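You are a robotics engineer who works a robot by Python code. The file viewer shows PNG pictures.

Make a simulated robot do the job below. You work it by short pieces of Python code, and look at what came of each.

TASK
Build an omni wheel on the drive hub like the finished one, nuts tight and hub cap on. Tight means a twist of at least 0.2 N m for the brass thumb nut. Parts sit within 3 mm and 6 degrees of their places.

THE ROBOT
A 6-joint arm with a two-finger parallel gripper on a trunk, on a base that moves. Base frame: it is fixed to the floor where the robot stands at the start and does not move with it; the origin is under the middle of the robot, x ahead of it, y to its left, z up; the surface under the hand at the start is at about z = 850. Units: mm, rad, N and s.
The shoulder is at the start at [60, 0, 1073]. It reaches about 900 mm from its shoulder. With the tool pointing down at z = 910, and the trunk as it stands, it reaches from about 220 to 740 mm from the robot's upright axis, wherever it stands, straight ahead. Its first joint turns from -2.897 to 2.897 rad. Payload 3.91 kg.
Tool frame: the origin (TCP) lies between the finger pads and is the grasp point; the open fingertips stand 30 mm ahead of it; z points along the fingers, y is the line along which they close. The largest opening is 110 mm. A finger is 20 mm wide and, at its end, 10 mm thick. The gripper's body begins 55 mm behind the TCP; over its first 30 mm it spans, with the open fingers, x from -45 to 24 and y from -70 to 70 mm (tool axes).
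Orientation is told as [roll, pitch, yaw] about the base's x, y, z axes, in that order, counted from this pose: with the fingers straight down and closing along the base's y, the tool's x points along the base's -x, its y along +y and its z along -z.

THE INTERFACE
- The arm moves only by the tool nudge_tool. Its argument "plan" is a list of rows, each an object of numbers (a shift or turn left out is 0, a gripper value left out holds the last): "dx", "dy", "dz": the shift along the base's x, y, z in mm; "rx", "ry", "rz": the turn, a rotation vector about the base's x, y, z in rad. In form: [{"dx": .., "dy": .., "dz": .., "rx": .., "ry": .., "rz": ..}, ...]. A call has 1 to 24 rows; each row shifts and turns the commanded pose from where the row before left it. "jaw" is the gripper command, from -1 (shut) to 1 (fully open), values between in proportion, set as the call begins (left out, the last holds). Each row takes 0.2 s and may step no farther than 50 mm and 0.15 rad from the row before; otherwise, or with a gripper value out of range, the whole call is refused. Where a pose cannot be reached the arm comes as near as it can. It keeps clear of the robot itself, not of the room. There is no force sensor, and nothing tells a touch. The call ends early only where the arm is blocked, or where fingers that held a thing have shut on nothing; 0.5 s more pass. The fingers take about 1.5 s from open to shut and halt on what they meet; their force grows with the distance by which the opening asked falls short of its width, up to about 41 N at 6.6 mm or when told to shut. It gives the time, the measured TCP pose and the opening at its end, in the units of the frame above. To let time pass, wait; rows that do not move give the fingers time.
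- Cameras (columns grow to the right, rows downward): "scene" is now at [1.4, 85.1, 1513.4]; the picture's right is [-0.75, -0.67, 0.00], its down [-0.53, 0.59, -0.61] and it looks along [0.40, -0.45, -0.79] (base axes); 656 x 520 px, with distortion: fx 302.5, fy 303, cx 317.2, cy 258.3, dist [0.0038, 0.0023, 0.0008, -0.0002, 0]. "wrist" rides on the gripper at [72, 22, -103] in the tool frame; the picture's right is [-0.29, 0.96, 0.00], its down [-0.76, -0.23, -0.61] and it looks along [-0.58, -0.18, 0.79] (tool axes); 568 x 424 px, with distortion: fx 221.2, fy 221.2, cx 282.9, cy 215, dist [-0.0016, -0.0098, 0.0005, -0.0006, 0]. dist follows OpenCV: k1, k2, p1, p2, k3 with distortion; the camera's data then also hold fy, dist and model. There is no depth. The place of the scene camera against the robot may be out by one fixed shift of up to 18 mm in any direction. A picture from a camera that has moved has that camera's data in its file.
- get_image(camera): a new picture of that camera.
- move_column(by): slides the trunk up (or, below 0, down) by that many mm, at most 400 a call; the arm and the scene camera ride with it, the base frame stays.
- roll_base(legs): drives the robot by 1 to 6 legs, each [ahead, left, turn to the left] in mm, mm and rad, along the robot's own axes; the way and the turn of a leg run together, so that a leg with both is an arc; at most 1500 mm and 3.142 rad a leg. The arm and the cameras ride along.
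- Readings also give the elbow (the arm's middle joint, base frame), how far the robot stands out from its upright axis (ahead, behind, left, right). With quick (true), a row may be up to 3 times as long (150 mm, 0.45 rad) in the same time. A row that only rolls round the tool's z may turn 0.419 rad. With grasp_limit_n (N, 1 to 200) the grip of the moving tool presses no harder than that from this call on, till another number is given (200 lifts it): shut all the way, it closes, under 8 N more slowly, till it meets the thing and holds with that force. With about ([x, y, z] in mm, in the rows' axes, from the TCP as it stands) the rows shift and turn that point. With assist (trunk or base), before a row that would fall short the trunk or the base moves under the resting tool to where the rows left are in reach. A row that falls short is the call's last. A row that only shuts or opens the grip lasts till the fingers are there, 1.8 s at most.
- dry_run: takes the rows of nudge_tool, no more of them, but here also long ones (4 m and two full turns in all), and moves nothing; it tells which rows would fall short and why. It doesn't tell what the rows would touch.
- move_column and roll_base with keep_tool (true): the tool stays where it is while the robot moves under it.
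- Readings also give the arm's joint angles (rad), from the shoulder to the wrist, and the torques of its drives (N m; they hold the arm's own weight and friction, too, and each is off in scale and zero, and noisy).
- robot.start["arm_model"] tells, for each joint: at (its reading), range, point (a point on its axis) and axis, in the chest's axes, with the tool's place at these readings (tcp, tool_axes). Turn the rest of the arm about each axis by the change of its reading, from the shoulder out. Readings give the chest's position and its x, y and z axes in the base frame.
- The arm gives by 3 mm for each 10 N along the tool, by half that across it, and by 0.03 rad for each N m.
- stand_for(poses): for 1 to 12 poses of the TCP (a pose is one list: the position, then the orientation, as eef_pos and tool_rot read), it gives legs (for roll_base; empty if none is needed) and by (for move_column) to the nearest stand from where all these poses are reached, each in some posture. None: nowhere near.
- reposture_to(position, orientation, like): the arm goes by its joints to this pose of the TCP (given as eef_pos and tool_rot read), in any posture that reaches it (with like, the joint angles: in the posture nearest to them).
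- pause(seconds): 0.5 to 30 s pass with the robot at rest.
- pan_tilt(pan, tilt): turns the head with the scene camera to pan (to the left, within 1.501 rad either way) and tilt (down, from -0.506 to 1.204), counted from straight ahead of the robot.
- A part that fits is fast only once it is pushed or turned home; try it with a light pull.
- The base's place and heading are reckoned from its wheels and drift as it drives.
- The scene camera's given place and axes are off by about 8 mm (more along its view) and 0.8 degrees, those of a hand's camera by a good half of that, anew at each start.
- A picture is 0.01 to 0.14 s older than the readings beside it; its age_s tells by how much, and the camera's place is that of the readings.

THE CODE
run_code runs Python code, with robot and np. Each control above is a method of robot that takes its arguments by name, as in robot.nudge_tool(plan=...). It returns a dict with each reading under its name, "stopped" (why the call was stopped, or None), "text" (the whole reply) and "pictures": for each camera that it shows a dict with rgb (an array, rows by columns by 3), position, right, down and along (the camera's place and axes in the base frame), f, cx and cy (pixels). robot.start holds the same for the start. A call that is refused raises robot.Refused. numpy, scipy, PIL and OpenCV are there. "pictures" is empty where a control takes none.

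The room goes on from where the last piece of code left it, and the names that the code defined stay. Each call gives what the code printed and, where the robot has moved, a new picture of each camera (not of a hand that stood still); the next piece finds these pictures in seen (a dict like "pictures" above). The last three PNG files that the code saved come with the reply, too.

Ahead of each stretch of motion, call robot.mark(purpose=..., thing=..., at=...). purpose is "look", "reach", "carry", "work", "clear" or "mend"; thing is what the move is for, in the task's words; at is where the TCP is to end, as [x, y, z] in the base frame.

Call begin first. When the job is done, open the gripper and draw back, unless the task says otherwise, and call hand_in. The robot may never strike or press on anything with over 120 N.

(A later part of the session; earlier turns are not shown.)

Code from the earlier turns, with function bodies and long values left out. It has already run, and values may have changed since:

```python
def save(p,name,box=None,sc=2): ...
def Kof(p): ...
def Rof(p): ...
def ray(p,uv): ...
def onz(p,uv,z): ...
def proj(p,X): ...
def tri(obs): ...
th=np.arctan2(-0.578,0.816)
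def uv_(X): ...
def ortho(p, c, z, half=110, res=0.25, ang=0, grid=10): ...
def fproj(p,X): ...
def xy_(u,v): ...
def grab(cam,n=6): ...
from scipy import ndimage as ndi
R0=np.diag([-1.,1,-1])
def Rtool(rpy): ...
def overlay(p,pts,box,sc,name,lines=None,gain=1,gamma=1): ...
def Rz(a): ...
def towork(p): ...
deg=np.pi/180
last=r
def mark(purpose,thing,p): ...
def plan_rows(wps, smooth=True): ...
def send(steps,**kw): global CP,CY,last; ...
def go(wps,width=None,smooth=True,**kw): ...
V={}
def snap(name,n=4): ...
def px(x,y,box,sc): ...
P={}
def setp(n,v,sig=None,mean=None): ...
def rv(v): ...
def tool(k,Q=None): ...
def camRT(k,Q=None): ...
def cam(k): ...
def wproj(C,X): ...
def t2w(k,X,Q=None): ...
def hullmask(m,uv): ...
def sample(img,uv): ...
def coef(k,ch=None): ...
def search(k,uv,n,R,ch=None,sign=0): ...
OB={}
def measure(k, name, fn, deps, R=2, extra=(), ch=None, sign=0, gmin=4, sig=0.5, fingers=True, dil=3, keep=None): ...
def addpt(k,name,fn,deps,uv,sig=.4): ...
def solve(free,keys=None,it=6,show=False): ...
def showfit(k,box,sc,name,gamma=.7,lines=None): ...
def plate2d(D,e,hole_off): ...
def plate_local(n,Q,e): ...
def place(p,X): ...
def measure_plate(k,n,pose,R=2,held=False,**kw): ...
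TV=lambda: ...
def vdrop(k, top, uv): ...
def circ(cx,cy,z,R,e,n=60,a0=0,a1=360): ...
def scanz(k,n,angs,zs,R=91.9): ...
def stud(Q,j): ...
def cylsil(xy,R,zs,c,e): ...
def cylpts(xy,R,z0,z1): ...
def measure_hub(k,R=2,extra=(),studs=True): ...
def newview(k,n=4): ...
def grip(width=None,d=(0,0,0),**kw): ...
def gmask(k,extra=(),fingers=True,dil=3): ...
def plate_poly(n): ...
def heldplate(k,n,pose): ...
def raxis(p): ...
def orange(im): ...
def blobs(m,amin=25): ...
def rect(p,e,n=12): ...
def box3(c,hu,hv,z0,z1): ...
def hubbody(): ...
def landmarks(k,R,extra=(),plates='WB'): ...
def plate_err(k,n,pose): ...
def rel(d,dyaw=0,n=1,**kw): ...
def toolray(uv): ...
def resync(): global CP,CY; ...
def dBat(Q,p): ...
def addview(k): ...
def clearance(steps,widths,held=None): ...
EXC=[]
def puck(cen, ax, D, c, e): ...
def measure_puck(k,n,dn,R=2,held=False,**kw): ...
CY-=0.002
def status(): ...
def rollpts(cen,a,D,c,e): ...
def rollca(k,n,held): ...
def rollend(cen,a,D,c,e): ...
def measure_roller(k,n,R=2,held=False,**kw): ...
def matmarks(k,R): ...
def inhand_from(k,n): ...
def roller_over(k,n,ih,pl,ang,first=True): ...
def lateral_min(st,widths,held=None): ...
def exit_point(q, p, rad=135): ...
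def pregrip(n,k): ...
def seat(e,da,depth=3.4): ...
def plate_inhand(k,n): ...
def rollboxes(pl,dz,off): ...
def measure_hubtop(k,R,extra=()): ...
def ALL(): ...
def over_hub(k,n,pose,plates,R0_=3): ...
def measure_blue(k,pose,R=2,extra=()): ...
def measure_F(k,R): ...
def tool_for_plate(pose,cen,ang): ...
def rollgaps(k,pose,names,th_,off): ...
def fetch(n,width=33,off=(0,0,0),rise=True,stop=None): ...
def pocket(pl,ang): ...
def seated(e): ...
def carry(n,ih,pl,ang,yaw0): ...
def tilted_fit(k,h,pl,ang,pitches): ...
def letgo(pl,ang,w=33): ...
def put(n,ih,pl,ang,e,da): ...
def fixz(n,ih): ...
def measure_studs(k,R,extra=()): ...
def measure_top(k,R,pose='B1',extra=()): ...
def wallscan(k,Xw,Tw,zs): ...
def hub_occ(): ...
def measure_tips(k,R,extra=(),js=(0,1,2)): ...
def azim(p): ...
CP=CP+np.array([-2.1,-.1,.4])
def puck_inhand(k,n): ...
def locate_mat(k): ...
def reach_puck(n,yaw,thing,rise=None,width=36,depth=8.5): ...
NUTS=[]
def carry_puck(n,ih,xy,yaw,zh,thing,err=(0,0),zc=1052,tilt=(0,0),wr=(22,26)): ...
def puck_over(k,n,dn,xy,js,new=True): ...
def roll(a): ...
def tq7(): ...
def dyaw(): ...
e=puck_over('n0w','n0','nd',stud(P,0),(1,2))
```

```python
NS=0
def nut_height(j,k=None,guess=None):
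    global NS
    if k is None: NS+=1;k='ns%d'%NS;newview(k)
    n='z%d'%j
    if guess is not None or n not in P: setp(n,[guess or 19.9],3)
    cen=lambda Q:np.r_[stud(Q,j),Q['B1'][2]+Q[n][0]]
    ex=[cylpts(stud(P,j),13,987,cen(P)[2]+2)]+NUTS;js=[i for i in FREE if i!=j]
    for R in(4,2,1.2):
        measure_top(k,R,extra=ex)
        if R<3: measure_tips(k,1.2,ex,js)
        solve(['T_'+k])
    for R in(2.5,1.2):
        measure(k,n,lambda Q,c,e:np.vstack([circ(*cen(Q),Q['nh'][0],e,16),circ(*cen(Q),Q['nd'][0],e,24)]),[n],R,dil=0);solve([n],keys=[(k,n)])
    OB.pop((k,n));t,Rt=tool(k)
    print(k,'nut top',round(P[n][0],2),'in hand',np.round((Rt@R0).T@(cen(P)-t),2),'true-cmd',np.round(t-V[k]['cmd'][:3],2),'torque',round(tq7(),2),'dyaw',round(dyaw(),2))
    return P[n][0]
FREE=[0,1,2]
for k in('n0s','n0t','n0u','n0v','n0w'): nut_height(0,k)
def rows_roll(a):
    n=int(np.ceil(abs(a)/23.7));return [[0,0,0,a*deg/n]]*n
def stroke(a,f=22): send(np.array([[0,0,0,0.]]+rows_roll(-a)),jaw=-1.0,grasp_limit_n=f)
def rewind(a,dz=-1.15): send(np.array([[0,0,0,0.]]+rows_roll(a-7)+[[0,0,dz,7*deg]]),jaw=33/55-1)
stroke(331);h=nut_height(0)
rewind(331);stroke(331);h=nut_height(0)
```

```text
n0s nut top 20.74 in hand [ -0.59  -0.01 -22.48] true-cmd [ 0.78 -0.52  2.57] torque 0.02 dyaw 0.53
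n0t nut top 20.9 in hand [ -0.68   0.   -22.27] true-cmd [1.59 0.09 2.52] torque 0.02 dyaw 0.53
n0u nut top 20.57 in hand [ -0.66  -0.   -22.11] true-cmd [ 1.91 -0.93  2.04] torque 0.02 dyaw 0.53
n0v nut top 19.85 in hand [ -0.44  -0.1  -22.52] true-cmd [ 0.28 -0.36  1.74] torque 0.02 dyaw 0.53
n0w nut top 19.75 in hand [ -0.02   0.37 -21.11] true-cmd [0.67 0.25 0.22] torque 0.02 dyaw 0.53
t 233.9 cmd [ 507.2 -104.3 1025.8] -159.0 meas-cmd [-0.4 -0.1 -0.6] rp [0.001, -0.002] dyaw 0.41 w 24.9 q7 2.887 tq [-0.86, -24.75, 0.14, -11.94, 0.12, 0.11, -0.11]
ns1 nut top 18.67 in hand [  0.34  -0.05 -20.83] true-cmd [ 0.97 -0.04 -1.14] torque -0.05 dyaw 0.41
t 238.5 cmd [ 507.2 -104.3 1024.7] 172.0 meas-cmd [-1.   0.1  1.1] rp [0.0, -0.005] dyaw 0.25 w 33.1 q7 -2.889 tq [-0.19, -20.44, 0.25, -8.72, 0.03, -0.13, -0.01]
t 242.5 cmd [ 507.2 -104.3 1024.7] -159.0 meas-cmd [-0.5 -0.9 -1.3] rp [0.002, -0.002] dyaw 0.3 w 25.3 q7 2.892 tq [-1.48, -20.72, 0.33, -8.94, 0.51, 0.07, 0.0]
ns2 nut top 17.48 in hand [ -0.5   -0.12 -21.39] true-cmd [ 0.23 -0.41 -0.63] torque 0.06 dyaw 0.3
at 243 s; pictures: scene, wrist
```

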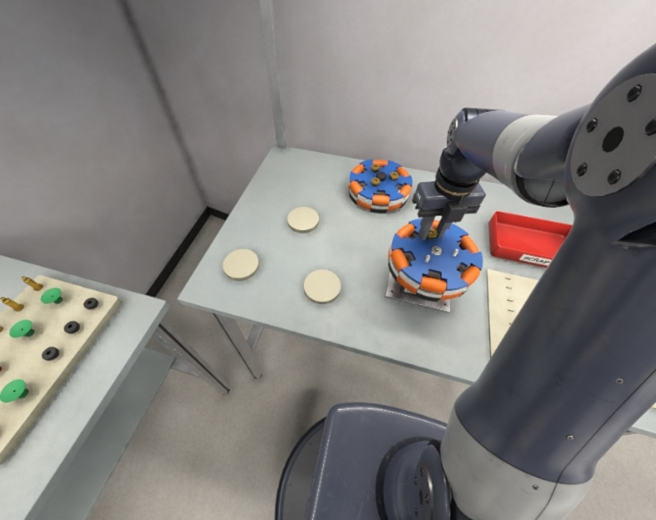

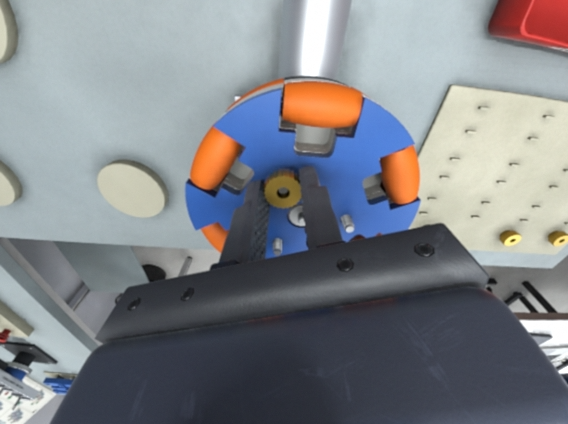

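```python
rewind(331);stroke(331);h=nut_height(0)
if tq7()<.15:
    rewind(331,-.8);stroke(213);h=nut_height(0)
```

```text
t 246.5 cmd [ 507.2 -104.3 1023.5] 172.0 meas-cmd [-0.1  0.6  0.5] rp [0.0, 0.0] dyaw 0.31 w 33.1 q7 -2.89 tq [0.53, -20.56, 0.3, -8.62, -0.1, -0.1, -0.06]
t 250.4 cmd [ 507.2 -104.3 1023.5] -159.0 meas-cmd [ 0.3  1.  -2.1] rp [0.0, 0.001] dyaw 0.18 w 25.0 q7 2.89 tq [-0.55, -20.4, 0.28, -6.9, 0.07, 0.72, -0.06]
ns3 nut top 16.25 in hand [  0.98  -0.06 -21.93] true-cmd [ 1.53  0.14 -0.16] torque 0.0 dyaw 0.18
t 254.2 cmd [ 507.2 -104.3 1022.7] 172.0 meas-cmd [ 0.2 -0.2  0.2] rp [0.004, 0.005] dyaw 0.48 w 33.2 q7 -2.887 tq [0.18, -19.93, -0.03, -8.6, 0.08, -0.12, -0.03]
t 257.1 cmd [ 507.2 -104.3 1022.7] -41.0 meas-cmd [ 0.8  0.2 -1.9] rp [0.001, 0.004] dyaw 0.34 w 24.9 q7 0.824 tq [1.79, -19.69, 0.07, -8.24, -0.33, 0.0, 0.14]
ns4 nut top 16.37 in hand [  0.84   0.05 -21.25] true-cmd [-0.01  0.31  0.08] torque 0.2 dyaw 0.34
at 257 s; pictures: scene, wrist
```

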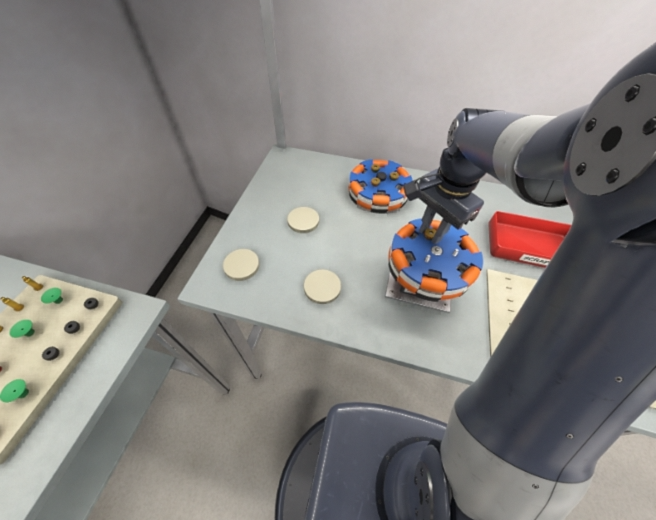

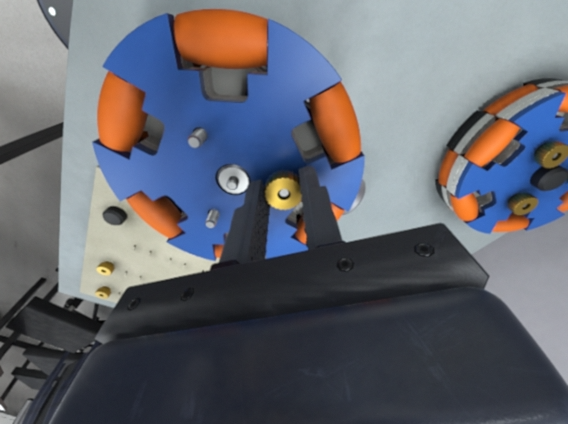

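```python
send(np.array([[0,0,0,0.],[0,0,0,-8*deg],[0,0,0,-8*deg]]),jaw=-1.0,grasp_limit_n=200)
h=nut_height(0)
save(np.hstack([overlay(V[kk],[],(250,160,320,220),10,None) for kk in('ns4','ns5')]),'a.png',None,1)
```

```text
t 258.0 cmd [ 507.2 -104.3 1022.7] -57.0 meas-cmd [ 0.1 -1.1 -0.4] rp [0.0, 0.005] dyaw 1.04 w 24.7 q7 1.087 tq [1.62, -20.15, 0.11, -8.91, 0.02, 0.1, 0.32]
ns5 nut top 16.17 in hand [  0.12  -0.15 -21.46] true-cmd [ 0.73 -0.06  0.08] torque 0.38 dyaw 1.04
at 258 s; pictures: scene, wrist, a.png
```

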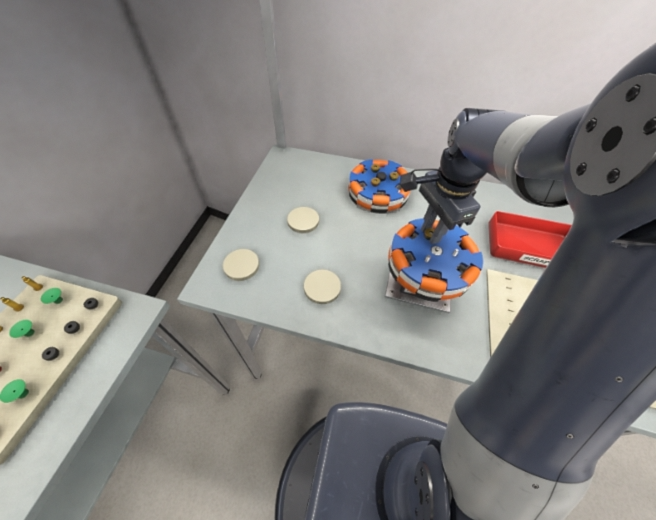

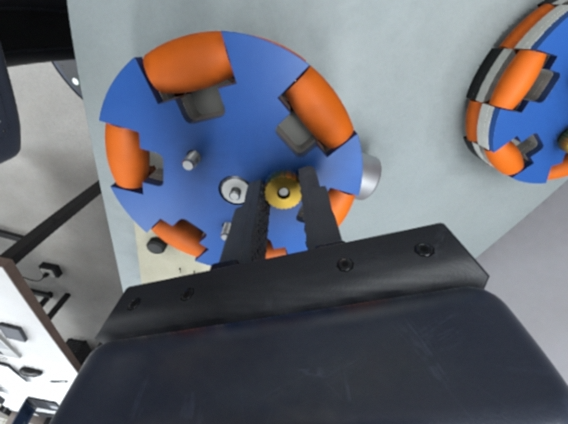

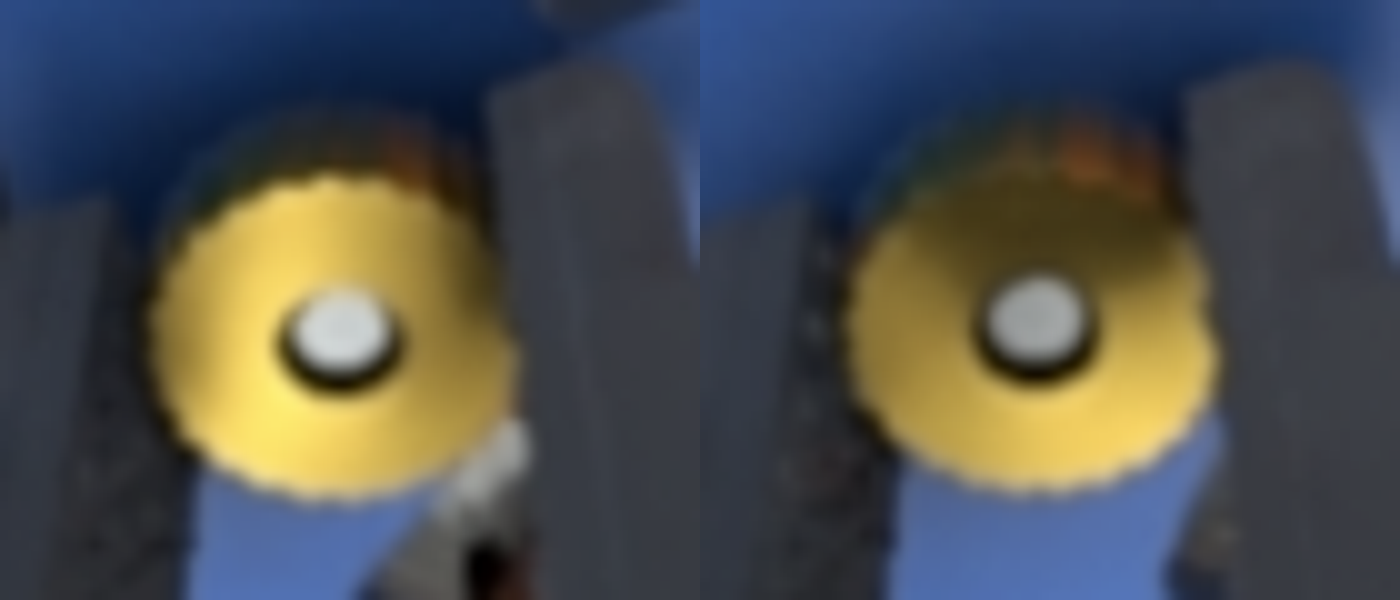

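```python
send(np.array([[0,0,0,-7*deg],[0,0,0,-7*deg]]))
h=nut_height(0)
def knurl(k,j,z):
    a=np.arange(720)*.5*deg;c=stud(P,j);C=camRT(k)
    v=sum(sample(coef(k),wproj(C,np.c_[c[0]+r_*np.cos(a),c[1]+r_*np.sin(a),np.full(720,P['B1'][2]+z)]))@[1,.5,-1] for r_ in(12.2,12.5))
    v=v-ndi.gaussian_filter1d(v,14,mode='wrap');w=np.abs(np.cos(a-V[k]['cmd'][3]+.29))>.6
    F={n:(v*w*np.exp(-1j*n*a)).sum() for n in range(18,40)};n=max(F,key=lambda n:abs(F[n]));return n,round(abs(F[n])),round(-np.angle(F[n])/n/deg,1),round(-np.angle(F[24])/24/deg,1)
for kk in('ns4','ns5','ns6'): print(kk,round(V[kk]['cmd'][3]/deg),knurl(kk,0,16.2))
```

```text
t 258.7 cmd [ 507.2 -104.3 1022.7] -71.0 meas-cmd [ 0.1 -1.1 -0.2] rp [-0.001, -0.002] dyaw 0.43 w 24.8 q7 1.349 tq [0.06, -21.23, 0.1, -8.55, 0.1, 0.05, 0.04]
ns6 nut top 15.96 in hand [  0.08  -0.21 -21.83] true-cmd [0.82 0.05 0.24] torque 0.1 dyaw 0.43
ns4 -41 (24, 2695, np.float64(6.2), np.float64(6.2))
ns5 -57 (23, 1352, np.float64(-0.9), np.float64(-4.2))
ns6 -71 (24, 1209, np.float64(-4.4), np.float64(-4.4))
at 259 s; pictures: scene, wrist
```

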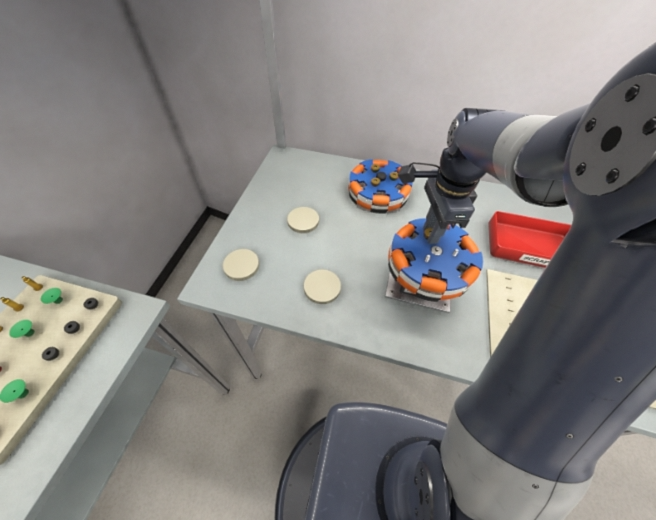

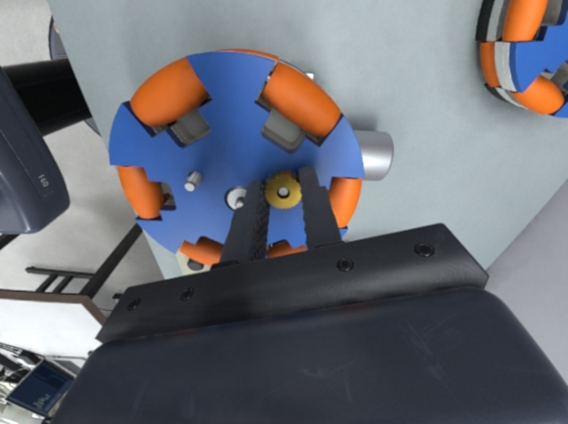

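```python
send(np.array([[0,0,0,-7.5*deg]]))
h=nut_height(0)
for kk in('ns1','ns2','ns3','ns4','ns5','ns6','ns7'): print(kk,round(V[kk]['cmd'][3]/deg),knurl(kk,0,{'ns1':18.67,'ns2':17.48}.get(kk,16.1)))
save(np.hstack([ortho(cam(kk),stud(P,0),P['B1'][2]+16.1,18,.08,grid=0) for kk in('ns4','ns5','ns6','ns7')]),'a.png',None,1)
```

```text
t 259.2 cmd [ 507.2 -104.3 1022.7] -78.5 meas-cmd [-0.1 -0.7 -0.2] rp [-0.004, -0.001] dyaw 0.59 w 24.2 q7 1.48 tq [-0.09, -20.28, 0.32, -9.42, 0.1, 0.07, 0.11]
ns7 nut top 16.02 in hand [  0.52  -0.16 -21.71] true-cmd [0.73 0.45 0.18] torque 0.17 dyaw 0.59
ns1 -159 (24, 1213, np.float64(4.3), np.float64(4.3))
ns2 -159 (24, 1390, np.float64(3.3), np.float64(3.3))
ns3 -159 (24, 1204, np.float64(2.0), np.float64(2.0))
ns4 -41 (24, 2637, np.float64(6.2), np.float64(6.2))
ns5 -57 (23, 1269, np.float64(-0.8), np.float64(-4.2))
ns6 -71 (24, 1207, np.float64(-4.4), np.float64(-4.4))
ns7 -79 (24, 1534, np.float64(-5.2), np.float64(-5.2))
at 259 s; pictures: scene, wrist, a.png
```

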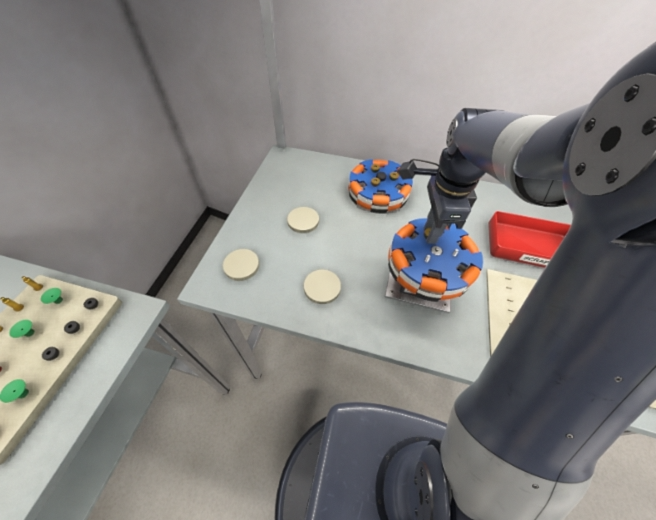

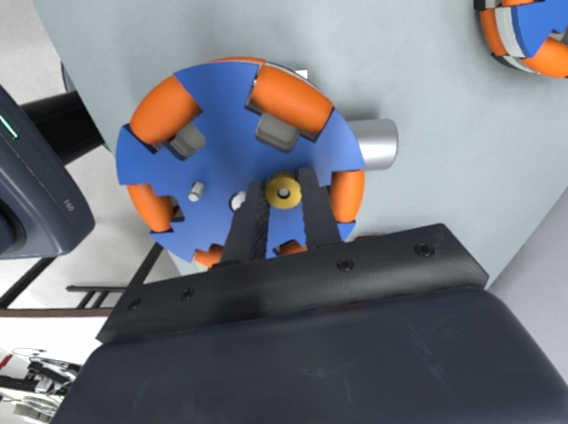

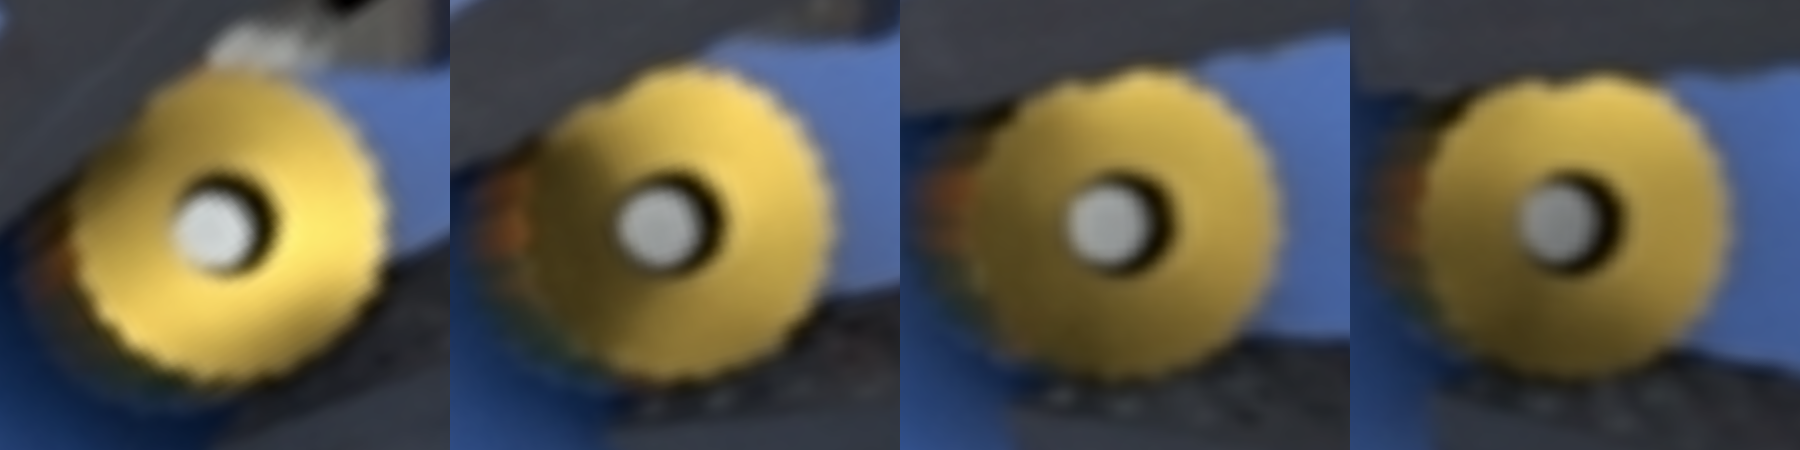

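```python
def nut_done(j):
    mark('clear','brass thumb nut',(*CP[:2],1050));grip(36)
    EXC.append((stud(P,j),12.6,1001.5));NUTS.append(cylpts(stud(P,j),12.7,987,1001.5));FREE.remove(j)
def reach_puck(n,yaw,thing,rise=None,width=36,depth=8.5,err=(.8,-.8)):
    p=P[n][:3]-[*err,0];q=CP.copy();y0=CY/deg;x,t=exit_point(q,p,135);w0=last['grip_width'];zc=1054
    st=plan_rows(([(q[0],q[1],zc,None,14)] if rise else [])+[(*x,zc,y0+(yaw-y0)*.33),(p[0],p[1],950,y0+(yaw-y0)*.9),(p[0],p[1],p[2]+38,yaw,22)])
    m,cl=lateral_min(st,[w0,width]);assert m>=8,cl
    st=st if len(st)<=24 else st
    mark('reach',thing,p+[0,0,30-depth]);kw={} if abs(width-w0)<3 else {'jaw':width/55-1}
    if len(st)>24:
        c=np.vstack([np.zeros(4),np.cumsum(st,0)]);ti=np.linspace(0,len(st),25)
        st=np.diff(np.stack([np.interp(ti,np.arange(len(c)),c[:,i]) for i in range(4)],1),axis=0)
        if np.abs(st[:,3]).max()>.149 or np.linalg.norm(st[:,:3],axis=1).max()>49.5: kw['quick']=True
        m,cl=lateral_min(st,[w0,width]);assert m>=4,cl
    send(st,**kw)
    locate_mat(n+'a');d=P[n][:3]+[0,0,30-depth]-tool(n+'a')[0];print(d);assert np.abs(d[:2]).max()<3.5
    send(np.array([[d[0],d[1],d[2]*.3,0],[0,0,d[2]*.4,0],[0,0,d[2]*.3,0]]))
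    locate_mat(n+'g');ih=puck_inhand(n+'g',n);print('before grip',ih);return ih
nut_done(0)
# rise first (own call), turning on the way
go([(CP[0],CP[1],1036,None,14),(CP[0],CP[1],1054,CY/deg+24,14)])
ih=reach_puck('n1',110,'brass thumb nut')
carry_puck('n1',ih,stud(P,1),173,998.5+3+16,'brass thumb nut',err=(.5,-.4))
e=puck_over('n1o','n1','nd',stud(P,1),(2,))
showfit('n1o',(130,10,450,270),4.5,'a.png')
```

```text
t 259.7 cmd [ 507.2 -104.3 1022.7] -78.5 meas-cmd [-0.6  0.3  0.6] rp [-0.003, -0.002] dyaw 0.19 w 36.3 q7 1.489 tq [0.4, -19.75, 0.19, -8.95, 0.03, 0.01, -0.02]
t 261.2 cmd [ 507.2 -104.3 1054. ] -54.5 meas-cmd [0.4 0.5 0.1] rp [0.0, 0.004] dyaw 0.14 w 36.3 q7 1.063 tq [0.62, -20.17, 0.14, -9.5, 0.09, 0.03, -0.07]
t 266.9 cmd [ 361.6 -491.   907.2] 110.0 meas-cmd [-0.2 -0.5 -0.6] rp [0.0, 0.001] dyaw 0.2 w 36.3 q7 -2.763 tq [-0.27, -22.56, 0.12, -6.38, -0.03, 0.0, -0.03]
true-cmd [ 0.57 -1.12 -0.44] [-0.0002  0.0002  0.0006]
[  0.2066   0.31   -16.0826]
t 268.0 cmd [ 361.8 -490.7  891.1] 110.0 meas-cmd [ 0.8 -0.7  1.4] rp [-0.002, 0.001] dyaw 0.2 w 36.3 q7 -2.765 tq [-0.37, -21.95, 0.04, -6.99, 0.01, 0.05, -0.03]
true-cmd [ 0.14 -1.54  0.45] [0.0008 0.0003 0.0025]
before grip [  0.2269  -0.5403 -22.3829]
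t 268.5 cmd [ 361.8 -490.7  891.1] 110.0 meas-cmd [-0.3 -0.6 -0.1] rp [0.0, 0.001] dyaw 0.2 w 24.7 q7 -2.763 tq [0.45, -22.47, 0.27, -6.47, 0.02, -0.05, -0.08]
t 273.0 cmd [ 445.2 -103.7 1039.9] 173.0 meas-cmd [ 1.2  1.4 -0.8] rp [0.001, 0.002] dyaw 0.34 w 24.7 q7 -2.883 tq [0.95, -16.85, 0.13, -8.92, -0.05, 0.09, -0.09]
n1o inhand [  1.191  -0.113 -22.338   0.      0.      0.004] top - (stud, plate) [-0.25  1.2  32.29] true-cmd [ 1.13  0.59 -0.07] [-0.0005 -0.0027  0.0058] 92 0.13
at 273 s; pictures: scene, wrist, a.png
```

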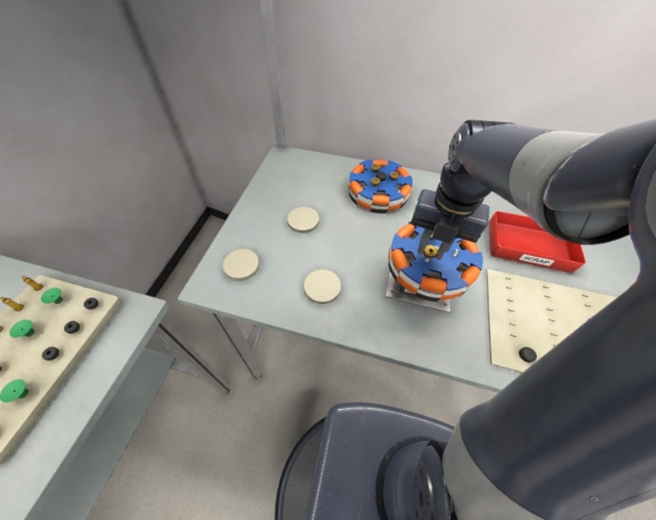

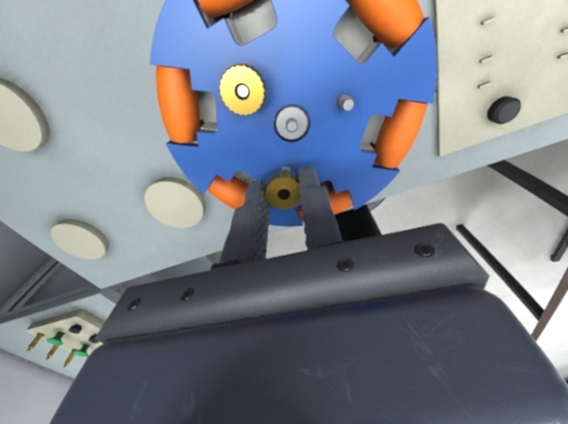

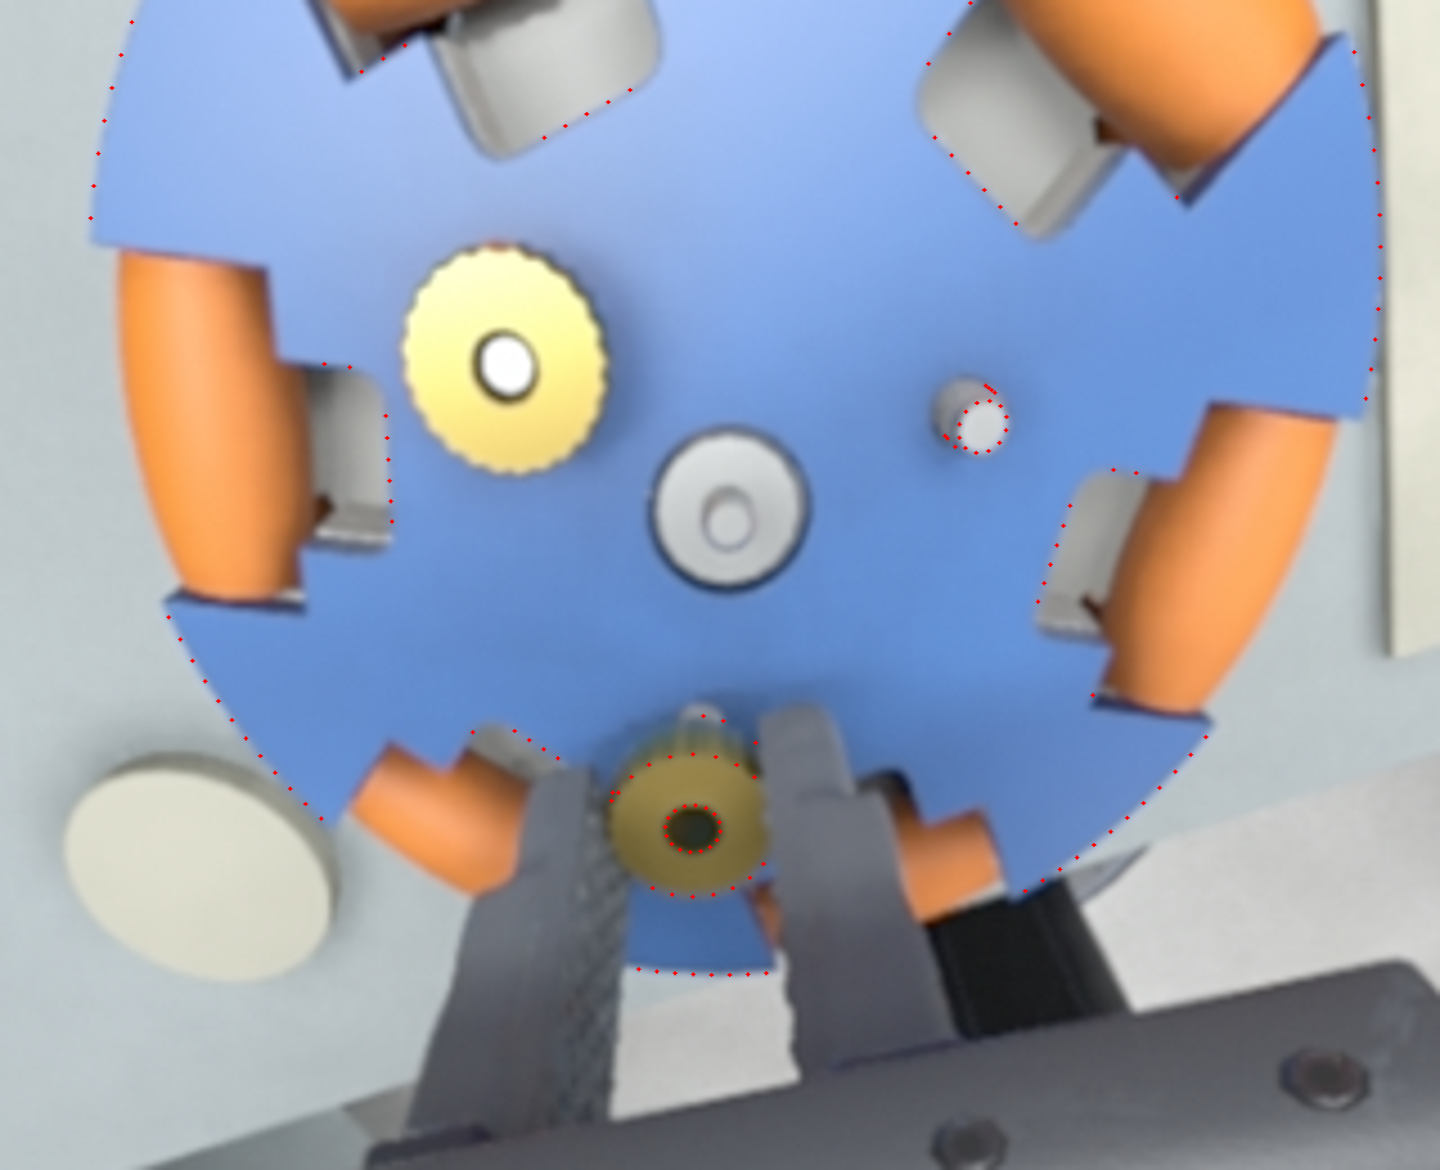

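```python
def set_nut(n,j,e):
    js=[i for i in FREE if i!=j]
    send(np.array([[-e[0],-e[1],-.9,0],[0,0,-.9,0]]))
    e=puck_over(n+'p',n,'nd',stud(P,j),js);assert np.abs(e[:2]).max()<1.4
    send(np.array([[-e[0]*.7,-e[1]*.7,-1,0],[0,0,-2.5,0],[0,0,-2.5,0]]))
    e=puck_over(n+'q',n,'nd',stud(P,j),js);assert e[2]<26.5
    dz=-(e[2]-20.8+2.5)
    send(np.array([[-e[0]*.6,-e[1]*.6,dz/2,0],[0,0,dz/2,0]]))
    e=puck_over(n+'r',n,'nd',stud(P,j),js);assert 20<e[2]<21.6
def first_stroke(n,a=331):
    mark('work','brass thumb nut',CP-[0,0,3])
    ys=CY-np.linspace(0,a,15)*deg;c=np.array([np.r_[-(Rz(y)@[P[n+'h'][0],0,0])[:2],-.5*i/14,y] for i,y in enumerate(ys)])
    send(np.diff(c,axis=0),quick=True)
set_nut('n1',1,e)
first_stroke('n1');h=nut_height(1,guess=20)
```

```text
t 273.6 cmd [ 445.4 -104.9 1038.1] 173.0 meas-cmd [-0.4  1.1 -0.6] rp [0.001, 0.002] dyaw 0.34 w 24.7 q7 -2.887 tq [0.56, -15.75, 0.03, -8.5, 0.04, -0.1, -0.06]
n1p inhand [  1.168  -0.105 -22.304   0.      0.      0.004] top - (stud, plate) [-0.67 -0.46 30.77] true-cmd [0.44 0.14 0.17] [-0.0003 -0.0028  0.0058] 93 0.16
t 274.5 cmd [ 445.9 -104.6 1032.1] 173.0 meas-cmd [0.5 1.3 0.7] rp [0.001, 0.002] dyaw 0.34 w 24.7 q7 -2.887 tq [-0.21, -15.34, 0.05, -8.56, 0.0, -0.12, -0.05]
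n1q inhand [  1.216  -0.097 -22.347   0.      0.      0.001] top - (stud, plate) [-0.08  0.04 24.69] true-cmd [0.61 0.32 0.13] [-0.0002 -0.0027  0.0053] 91 0.13
t 275.1 cmd [ 445.9 -104.6 1025.7] 173.0 meas-cmd [-0.5  0.8  2.8] rp [0.001, 0.002] dyaw 0.34 w 24.2 q7 -2.887 tq [-0.34, -11.15, -0.12, -6.34, -0.02, -0.38, -0.03]
n1r inhand [  1.324  -0.102 -22.203   0.     -0.     -0.001] top - (stud, plate) [ 0.02  0.14 20.96] true-cmd [0.76 0.42 2.65] [ 0.0001 -0.0031  0.0054] 92 0.14
t 278.3 cmd [ 445.8 -104.  1025.2] -158.0 meas-cmd [0.9 0.3 2.1] rp [0.001, -0.002] dyaw 0.56 w 24.2 q7 2.885 tq [0.6, -14.0, 0.26, -9.14, -0.18, -0.48, -0.02]
ns8 nut top 19.9 in hand [  1.41  -0.03 -22.03] true-cmd [0.94 0.4  1.91] torque 0.04 dyaw 0.56
at 278 s; pictures: scene, wrist
```

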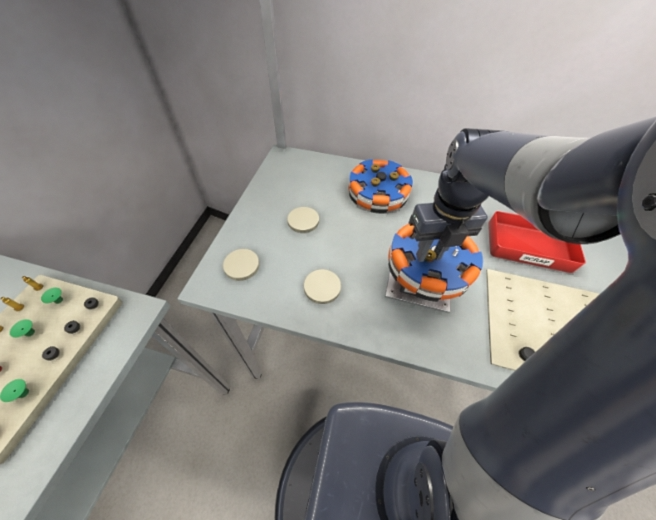

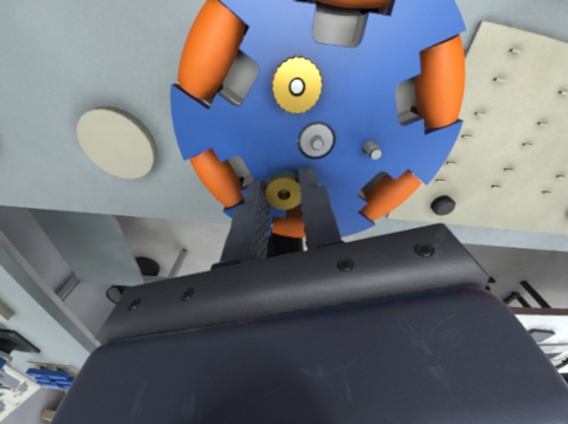

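```python
def rewind(a,dz=-1.15,xy=(0,0)): send(np.array([[0,0,0,0.]]+rows_roll(a-7)+[[*xy,dz,7*deg]]),jaw=33/55-1)
rewind(331,0.3,stud(P,1)-[.7,.3]-CP[:2]);stroke(331);h=nut_height(1);assert h<19.1
rewind(331);stroke(331);h=nut_height(1)
rewind(331);stroke(331);h=nut_height(1);print(knurl('ns%d'%NS,1,h))
```

```text
t 282.2 cmd [ 444.7 -104.4 1025.5] 173.0 meas-cmd [ 1.2 -0.8  0.6] rp [0.001, -0.004] dyaw 0.28 w 33.5 q7 -2.889 tq [-0.09, -15.88, -0.02, -8.29, 0.03, -0.06, -0.03]
t 286.3 cmd [ 444.7 -104.4 1025.5] -158.0 meas-cmd [ 0.4  0.4 -2. ] rp [-0.003, 0.001] dyaw 0.1 w 24.6 q7 2.889 tq [1.41, -18.74, 0.26, -9.92, -0.5, 0.01, -0.05]
ns9 nut top 18.78 in hand [  0.61  -0.09 -20.01] true-cmd [ 1.31  0.4  -1.53] torque 0.01 dyaw 0.1
t 290.9 cmd [ 444.7 -104.4 1024.3] 173.0 meas-cmd [-0.5 -0.2  0.7] rp [-0.004, 0.002] dyaw 0.16 w 32.5 q7 -2.89 tq [-0.43, -15.16, 0.12, -9.13, -0.03, -0.02, -0.07]
t 294.7 cmd [ 444.7 -104.4 1024.3] -158.0 meas-cmd [2.  0.1 0.4] rp [-0.002, 0.006] dyaw 0.33 w 24.5 q7 2.889 tq [1.12, -16.64, 0.06, -7.38, -0.45, 0.7, 0.02]
ns10 nut top 17.68 in hand [  1.16  -0.07 -21.11] true-cmd [ 1.72  0.61 -0.37] torque 0.08 dyaw 0.33
t 298.6 cmd [ 444.7 -104.4 1023.2] 173.0 meas-cmd [-1.5  0.6  0.4] rp [0.002, -0.001] dyaw 0.22 w 32.7 q7 -2.883 tq [-0.23, -16.69, 0.31, -8.79, 0.03, 0.04, -0.05]
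t 302.7 cmd [ 444.7 -104.4 1023.2] -158.0 meas-cmd [ 1.3  1.1 -2.7] rp [0.0, -0.002] dyaw 0.04 w 24.5 q7 2.892 tq [1.49, -18.51, 0.09, -10.97, -0.3, -0.47, -0.05]
ns11 nut top 16.31 in hand [ -0.19  -0.02 -20.52] true-cmd [ 0.57  0.21 -1.18] torque 0.01 dyaw 0.04
(24, 1636, np.float64(4.8), np.float64(4.8))
at 303 s; pictures: scene, wrist
```

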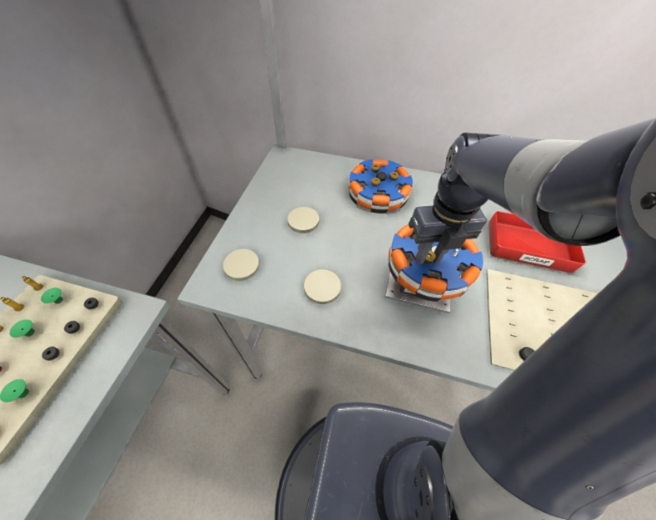

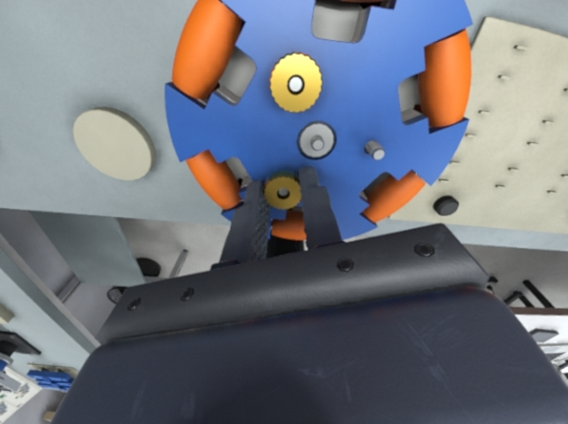

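```python
def tighten(j,a):
    stroke(a,200);h=nut_height(j);ph=knurl('ns%d'%NS,j,h)[3];print('phase',ph);still=0
    for i in range(6):
        roll(-22.5);h=nut_height(j);kn=knurl('ns%d'%NS,j,h);d=(kn[3]-ph+7.5)%15-7.5;ph=kn[3];print('knurl',kn,'moved',round(d,1))
        if abs(d)<2.5: break
rewind(331,-.8);tighten(1,94)
```

```text
t 306.7 cmd [ 444.7 -104.4 1022.4] 173.0 meas-cmd [ 0.9 -0.6  0.8] rp [-0.002, -0.007] dyaw 0.11 w 32.5 q7 -2.887 tq [0.83, -15.46, 0.09, -7.89, -0.08, -0.12, -0.04]
t 308.5 cmd [ 444.7 -104.4 1022.4] 79.0 meas-cmd [ 1.3  1.5 -0.5] rp [-0.004, 0.001] dyaw -0.03 w 24.3 q7 -1.239 tq [1.63, -16.07, 0.08, -7.36, -0.49, 0.66, -0.01]
ns12 nut top 16.28 in hand [  0.08   0.07 -21.3 ] true-cmd [0.66 0.25 0.36] torque 0.05 dyaw -0.03
phase 1.2
t 309.1 cmd [ 444.7 -104.4 1022.4] 56.5 meas-cmd [ 1.5  1.4 -0.6] rp [-0.002, 0.001] dyaw 0.13 w 24.3 q7 -0.848 tq [1.78, -17.33, 0.01, -6.57, -0.47, 0.67, -0.01]
ns13 nut top 16.01 in hand [  0.14   0.05 -21.48] true-cmd [0.6  0.21 0.28] torque 0.05 dyaw 0.13
knurl (24, 1366, np.float64(-6.6), np.float64(-6.6)) moved 7.2
t 309.7 cmd [ 444.7 -104.4 1022.4] 34.0 meas-cmd [ 1.   0.9 -0.6] rp [-0.003, -0.003] dyaw 0.45 w 24.3 q7 -0.461 tq [-0.02, -17.17, 0.2, -6.96, 0.13, 0.53, 0.21]
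ns14 nut top 16.33 in hand [  0.74   0.1  -21.18] true-cmd [ 0.04 -0.15  0.29] torque 0.27 dyaw 0.45
knurl (20, 1502, np.float64(-8.3), np.float64(4.2)) moved -4.2
t 310.4 cmd [ 444.7 -104.4 1022.4] 11.5 meas-cmd [-0.3  0.1 -0. ] rp [-0.004, 0.002] dyaw 1.01 w 24.9 q7 -0.075 tq [-0.34, -15.04, 0.04, -9.53, 0.37, -0.34, 0.29]
ns15 nut top 16.03 in hand [  1.27  -0.18 -21.53] true-cmd [-0.56  0.31  0.35] torque 0.35 dyaw 1.01
knurl (24, 1012, np.float64(5.7), np.float64(5.7)) moved 1.5
at 310 s; pictures: scene, wrist
```

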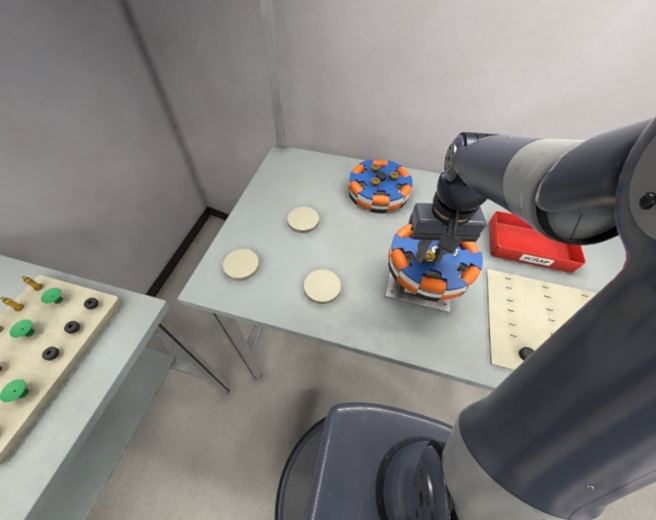

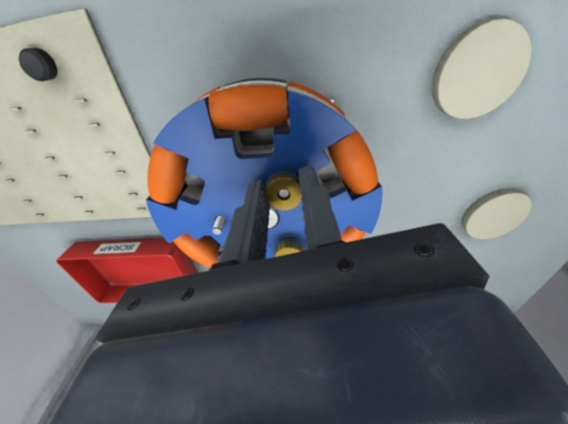

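```python
nut_done(1)
ih=reach_puck('n2',104,'brass thumb nut',rise=True,err=(.4,-1.2))
carry_puck('n2',ih,stud(P,2),165,998.5+3+16,'brass thumb nut',err=(.7,.1))
e=puck_over('n2o','n2','nd',stud(P,2),())
showfit('n2o',(130,10,450,270),4.5,'a.png')
```

```text
t 311.0 cmd [ 444.7 -104.4 1022.4] 11.5 meas-cmd [-0.4  0.7  0.2] rp [-0.005, 0.003] dyaw 0.38 w 35.8 q7 -0.066 tq [-0.25, -16.44, 0.02, -8.12, -0.05, 0.05, -0.02]
t 315.9 cmd [ 366.7 -580.3  906.9] 104.0 meas-cmd [ 0.9  1.2 -1.3] rp [-0.003, -0.003] dyaw 0.01 w 35.8 q7 -2.765 tq [-0.14, -26.56, 0.27, -7.48, -0.02, -0.12, -0.04]
true-cmd [ 0.76  0.97 -1.65] [ 0.0048 -0.0023  0.0009]
[ -0.358   -2.137  -14.8222]
t 316.9 cmd [ 366.3 -582.4  892.1] 104.0 meas-cmd [ 0.5  1.2 -0. ] rp [-0.003, -0.003] dyaw 0.01 w 35.8 q7 -2.766 tq [-0.14, -27.11, 0.2, -7.22, -0.04, -0.1, -0.05]
true-cmd [ 0.97  0.37 -0.91] [ 0.0051 -0.0032  0.0005]
before grip [  0.5763   0.1246 -22.2047]
t 317.7 cmd [ 366.3 -582.4  892.1] 104.0 meas-cmd [0.8 1.7 0.5] rp [-0.003, -0.004] dyaw 0.01 w 24.0 q7 -2.766 tq [0.39, -26.34, 0.28, -7.88, 0.03, 0.02, -0.09]
t 322.4 cmd [ 476.1 -158.6 1039.7] 165.0 meas-cmd [ 0.4 -1.1  1.4] rp [0.002, 0.002] dyaw -0.14 w 24.5 q7 -2.882 tq [0.39, -17.18, 0.28, -9.45, 0.02, -0.01, -0.09]
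n2o inhand [ -1.053   0.419 -22.722   0.      0.      0.002] top - (stud, plate) [ 1.91 -1.92 32.78] true-cmd [ 1.07 -0.96  0.97] [-0.0014 -0.003  -0.0017] 59 0.11
at 322 s; pictures: scene, wrist, a.png
```

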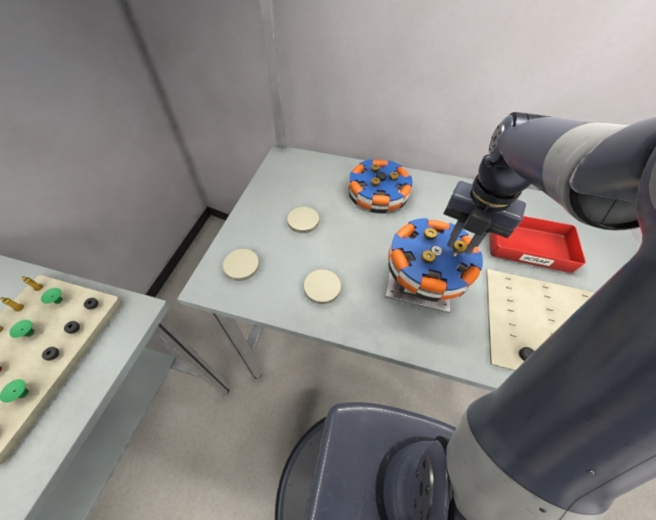

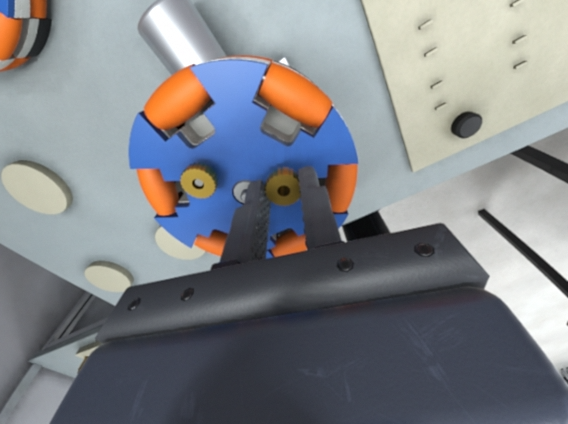

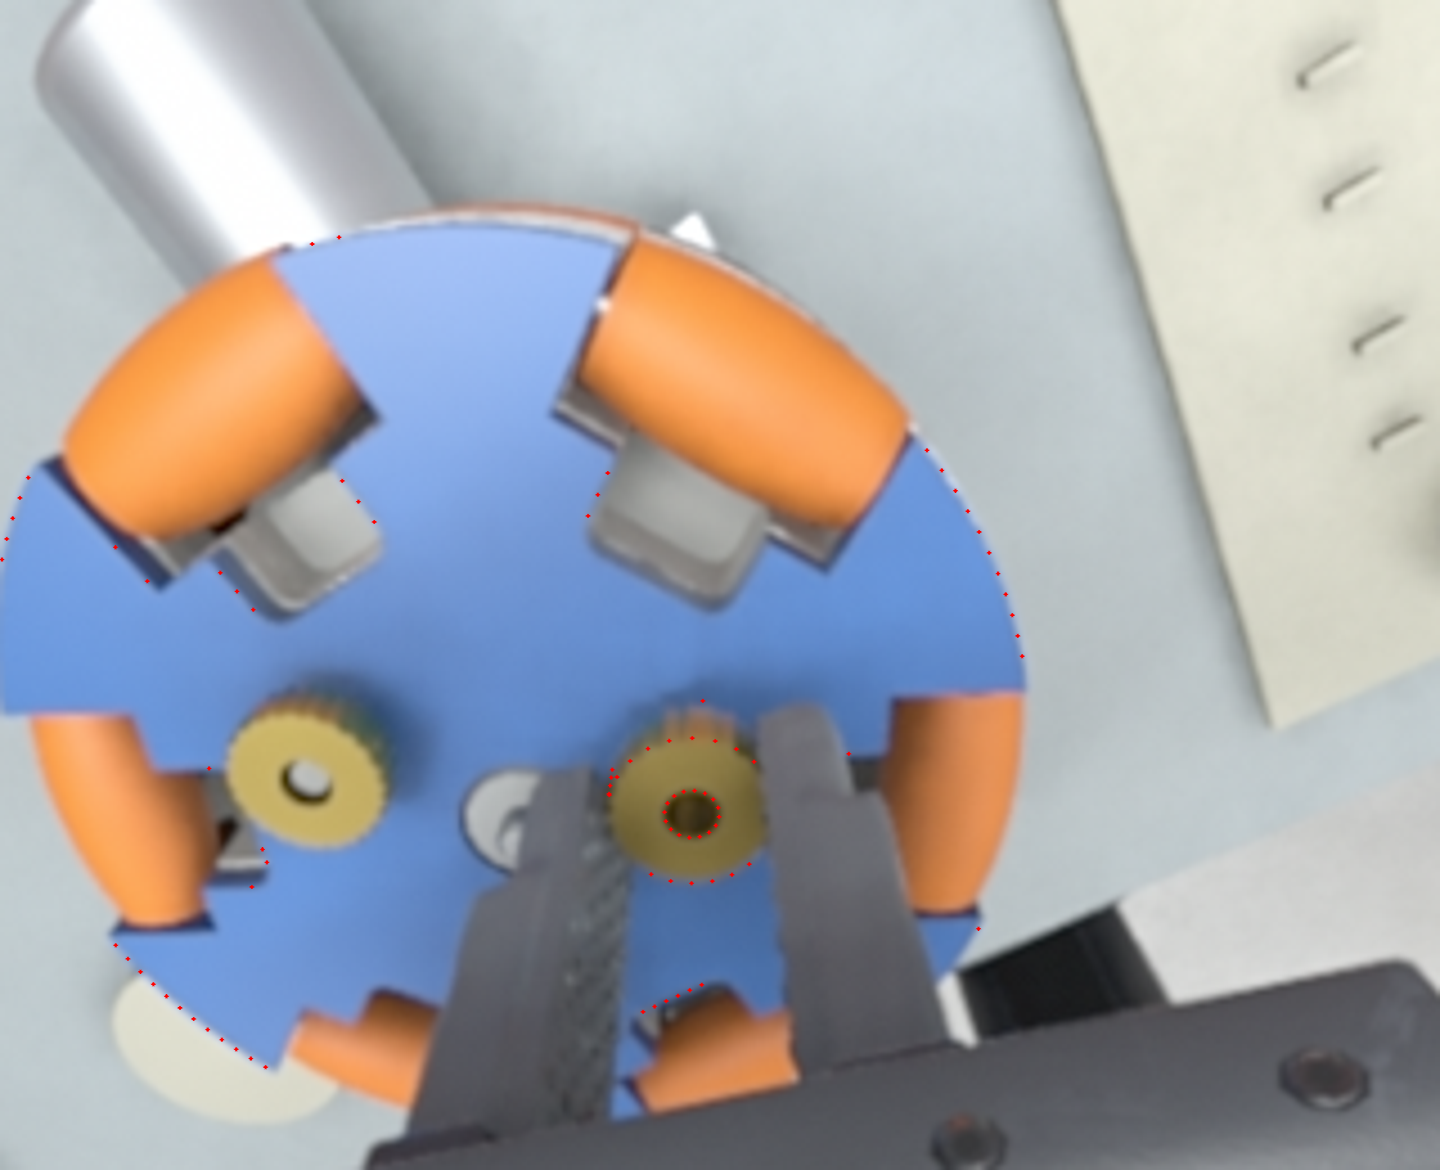

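```python
set_nut('n2',2,e)
first_stroke('n2');h=nut_height(2,guess=20)
```

```text
t 323.0 cmd [ 474.2 -156.7 1037.9] 165.0 meas-cmd [0.1 1.4 2.2] rp [0.004, 0.007] dyaw -0.09 w 24.5 q7 -2.873 tq [-1.39, -15.36, 0.11, -6.18, 0.4, 0.14, -0.07]
n2p inhand [ -1.131   0.428 -22.663   0.      0.      0.004] top - (stud, plate) [ 0.68  0.34 32.35] true-cmd [ 1.62 -0.53  2.28] [-0.0041 -0.0056 -0.0007] 64 0.14
t 324.1 cmd [ 473.8 -156.9 1031.9] 165.0 meas-cmd [ 1.1 -1.2  0.3] rp [0.0, 0.003] dyaw 0.49 w 24.5 q7 -2.885 tq [-1.87, -17.81, 0.08, -6.79, 0.52, 0.65, 0.0]
n2q inhand [ -1.45    0.485 -22.722   0.      0.      0.003] top - (stud, plate) [ 1.77 -1.09 24.49] true-cmd [ 2.95 -1.66  0.48] [-0.001  -0.0028  0.0072] 57 0.1
t 324.7 cmd [ 472.7 -156.2 1025.7] 165.0 meas-cmd [ 2.1 -1.8  6.4] rp [0.002, 0.006] dyaw 0.37 w 24.3 q7 -2.885 tq [-2.19, -8.71, 0.13, -0.23, 0.83, 0.76, 0.03]
n2r inhand [ -1.488   0.493 -22.712   0.      0.      0.004] top - (stud, plate) [ 1.76 -1.02 24.54] true-cmd [ 3.9  -2.2   6.71] [-0.0027 -0.0054  0.0068] 57 0.1
Traceback (most recent call last):
  File "code91", line 1, in <module>
    set_nut('n2',2,e)
    ~~~~~~~^^^^^^^^^^
  File "code87", line 9, in set_nut
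    e=puck_over(n+'r',n,'nd',stud(P,j),js);assert 20<e[2]<21.6
                                                  ^^^^^^^^^^^^
AssertionError
at 325 s; pictures: scene, wrist
```

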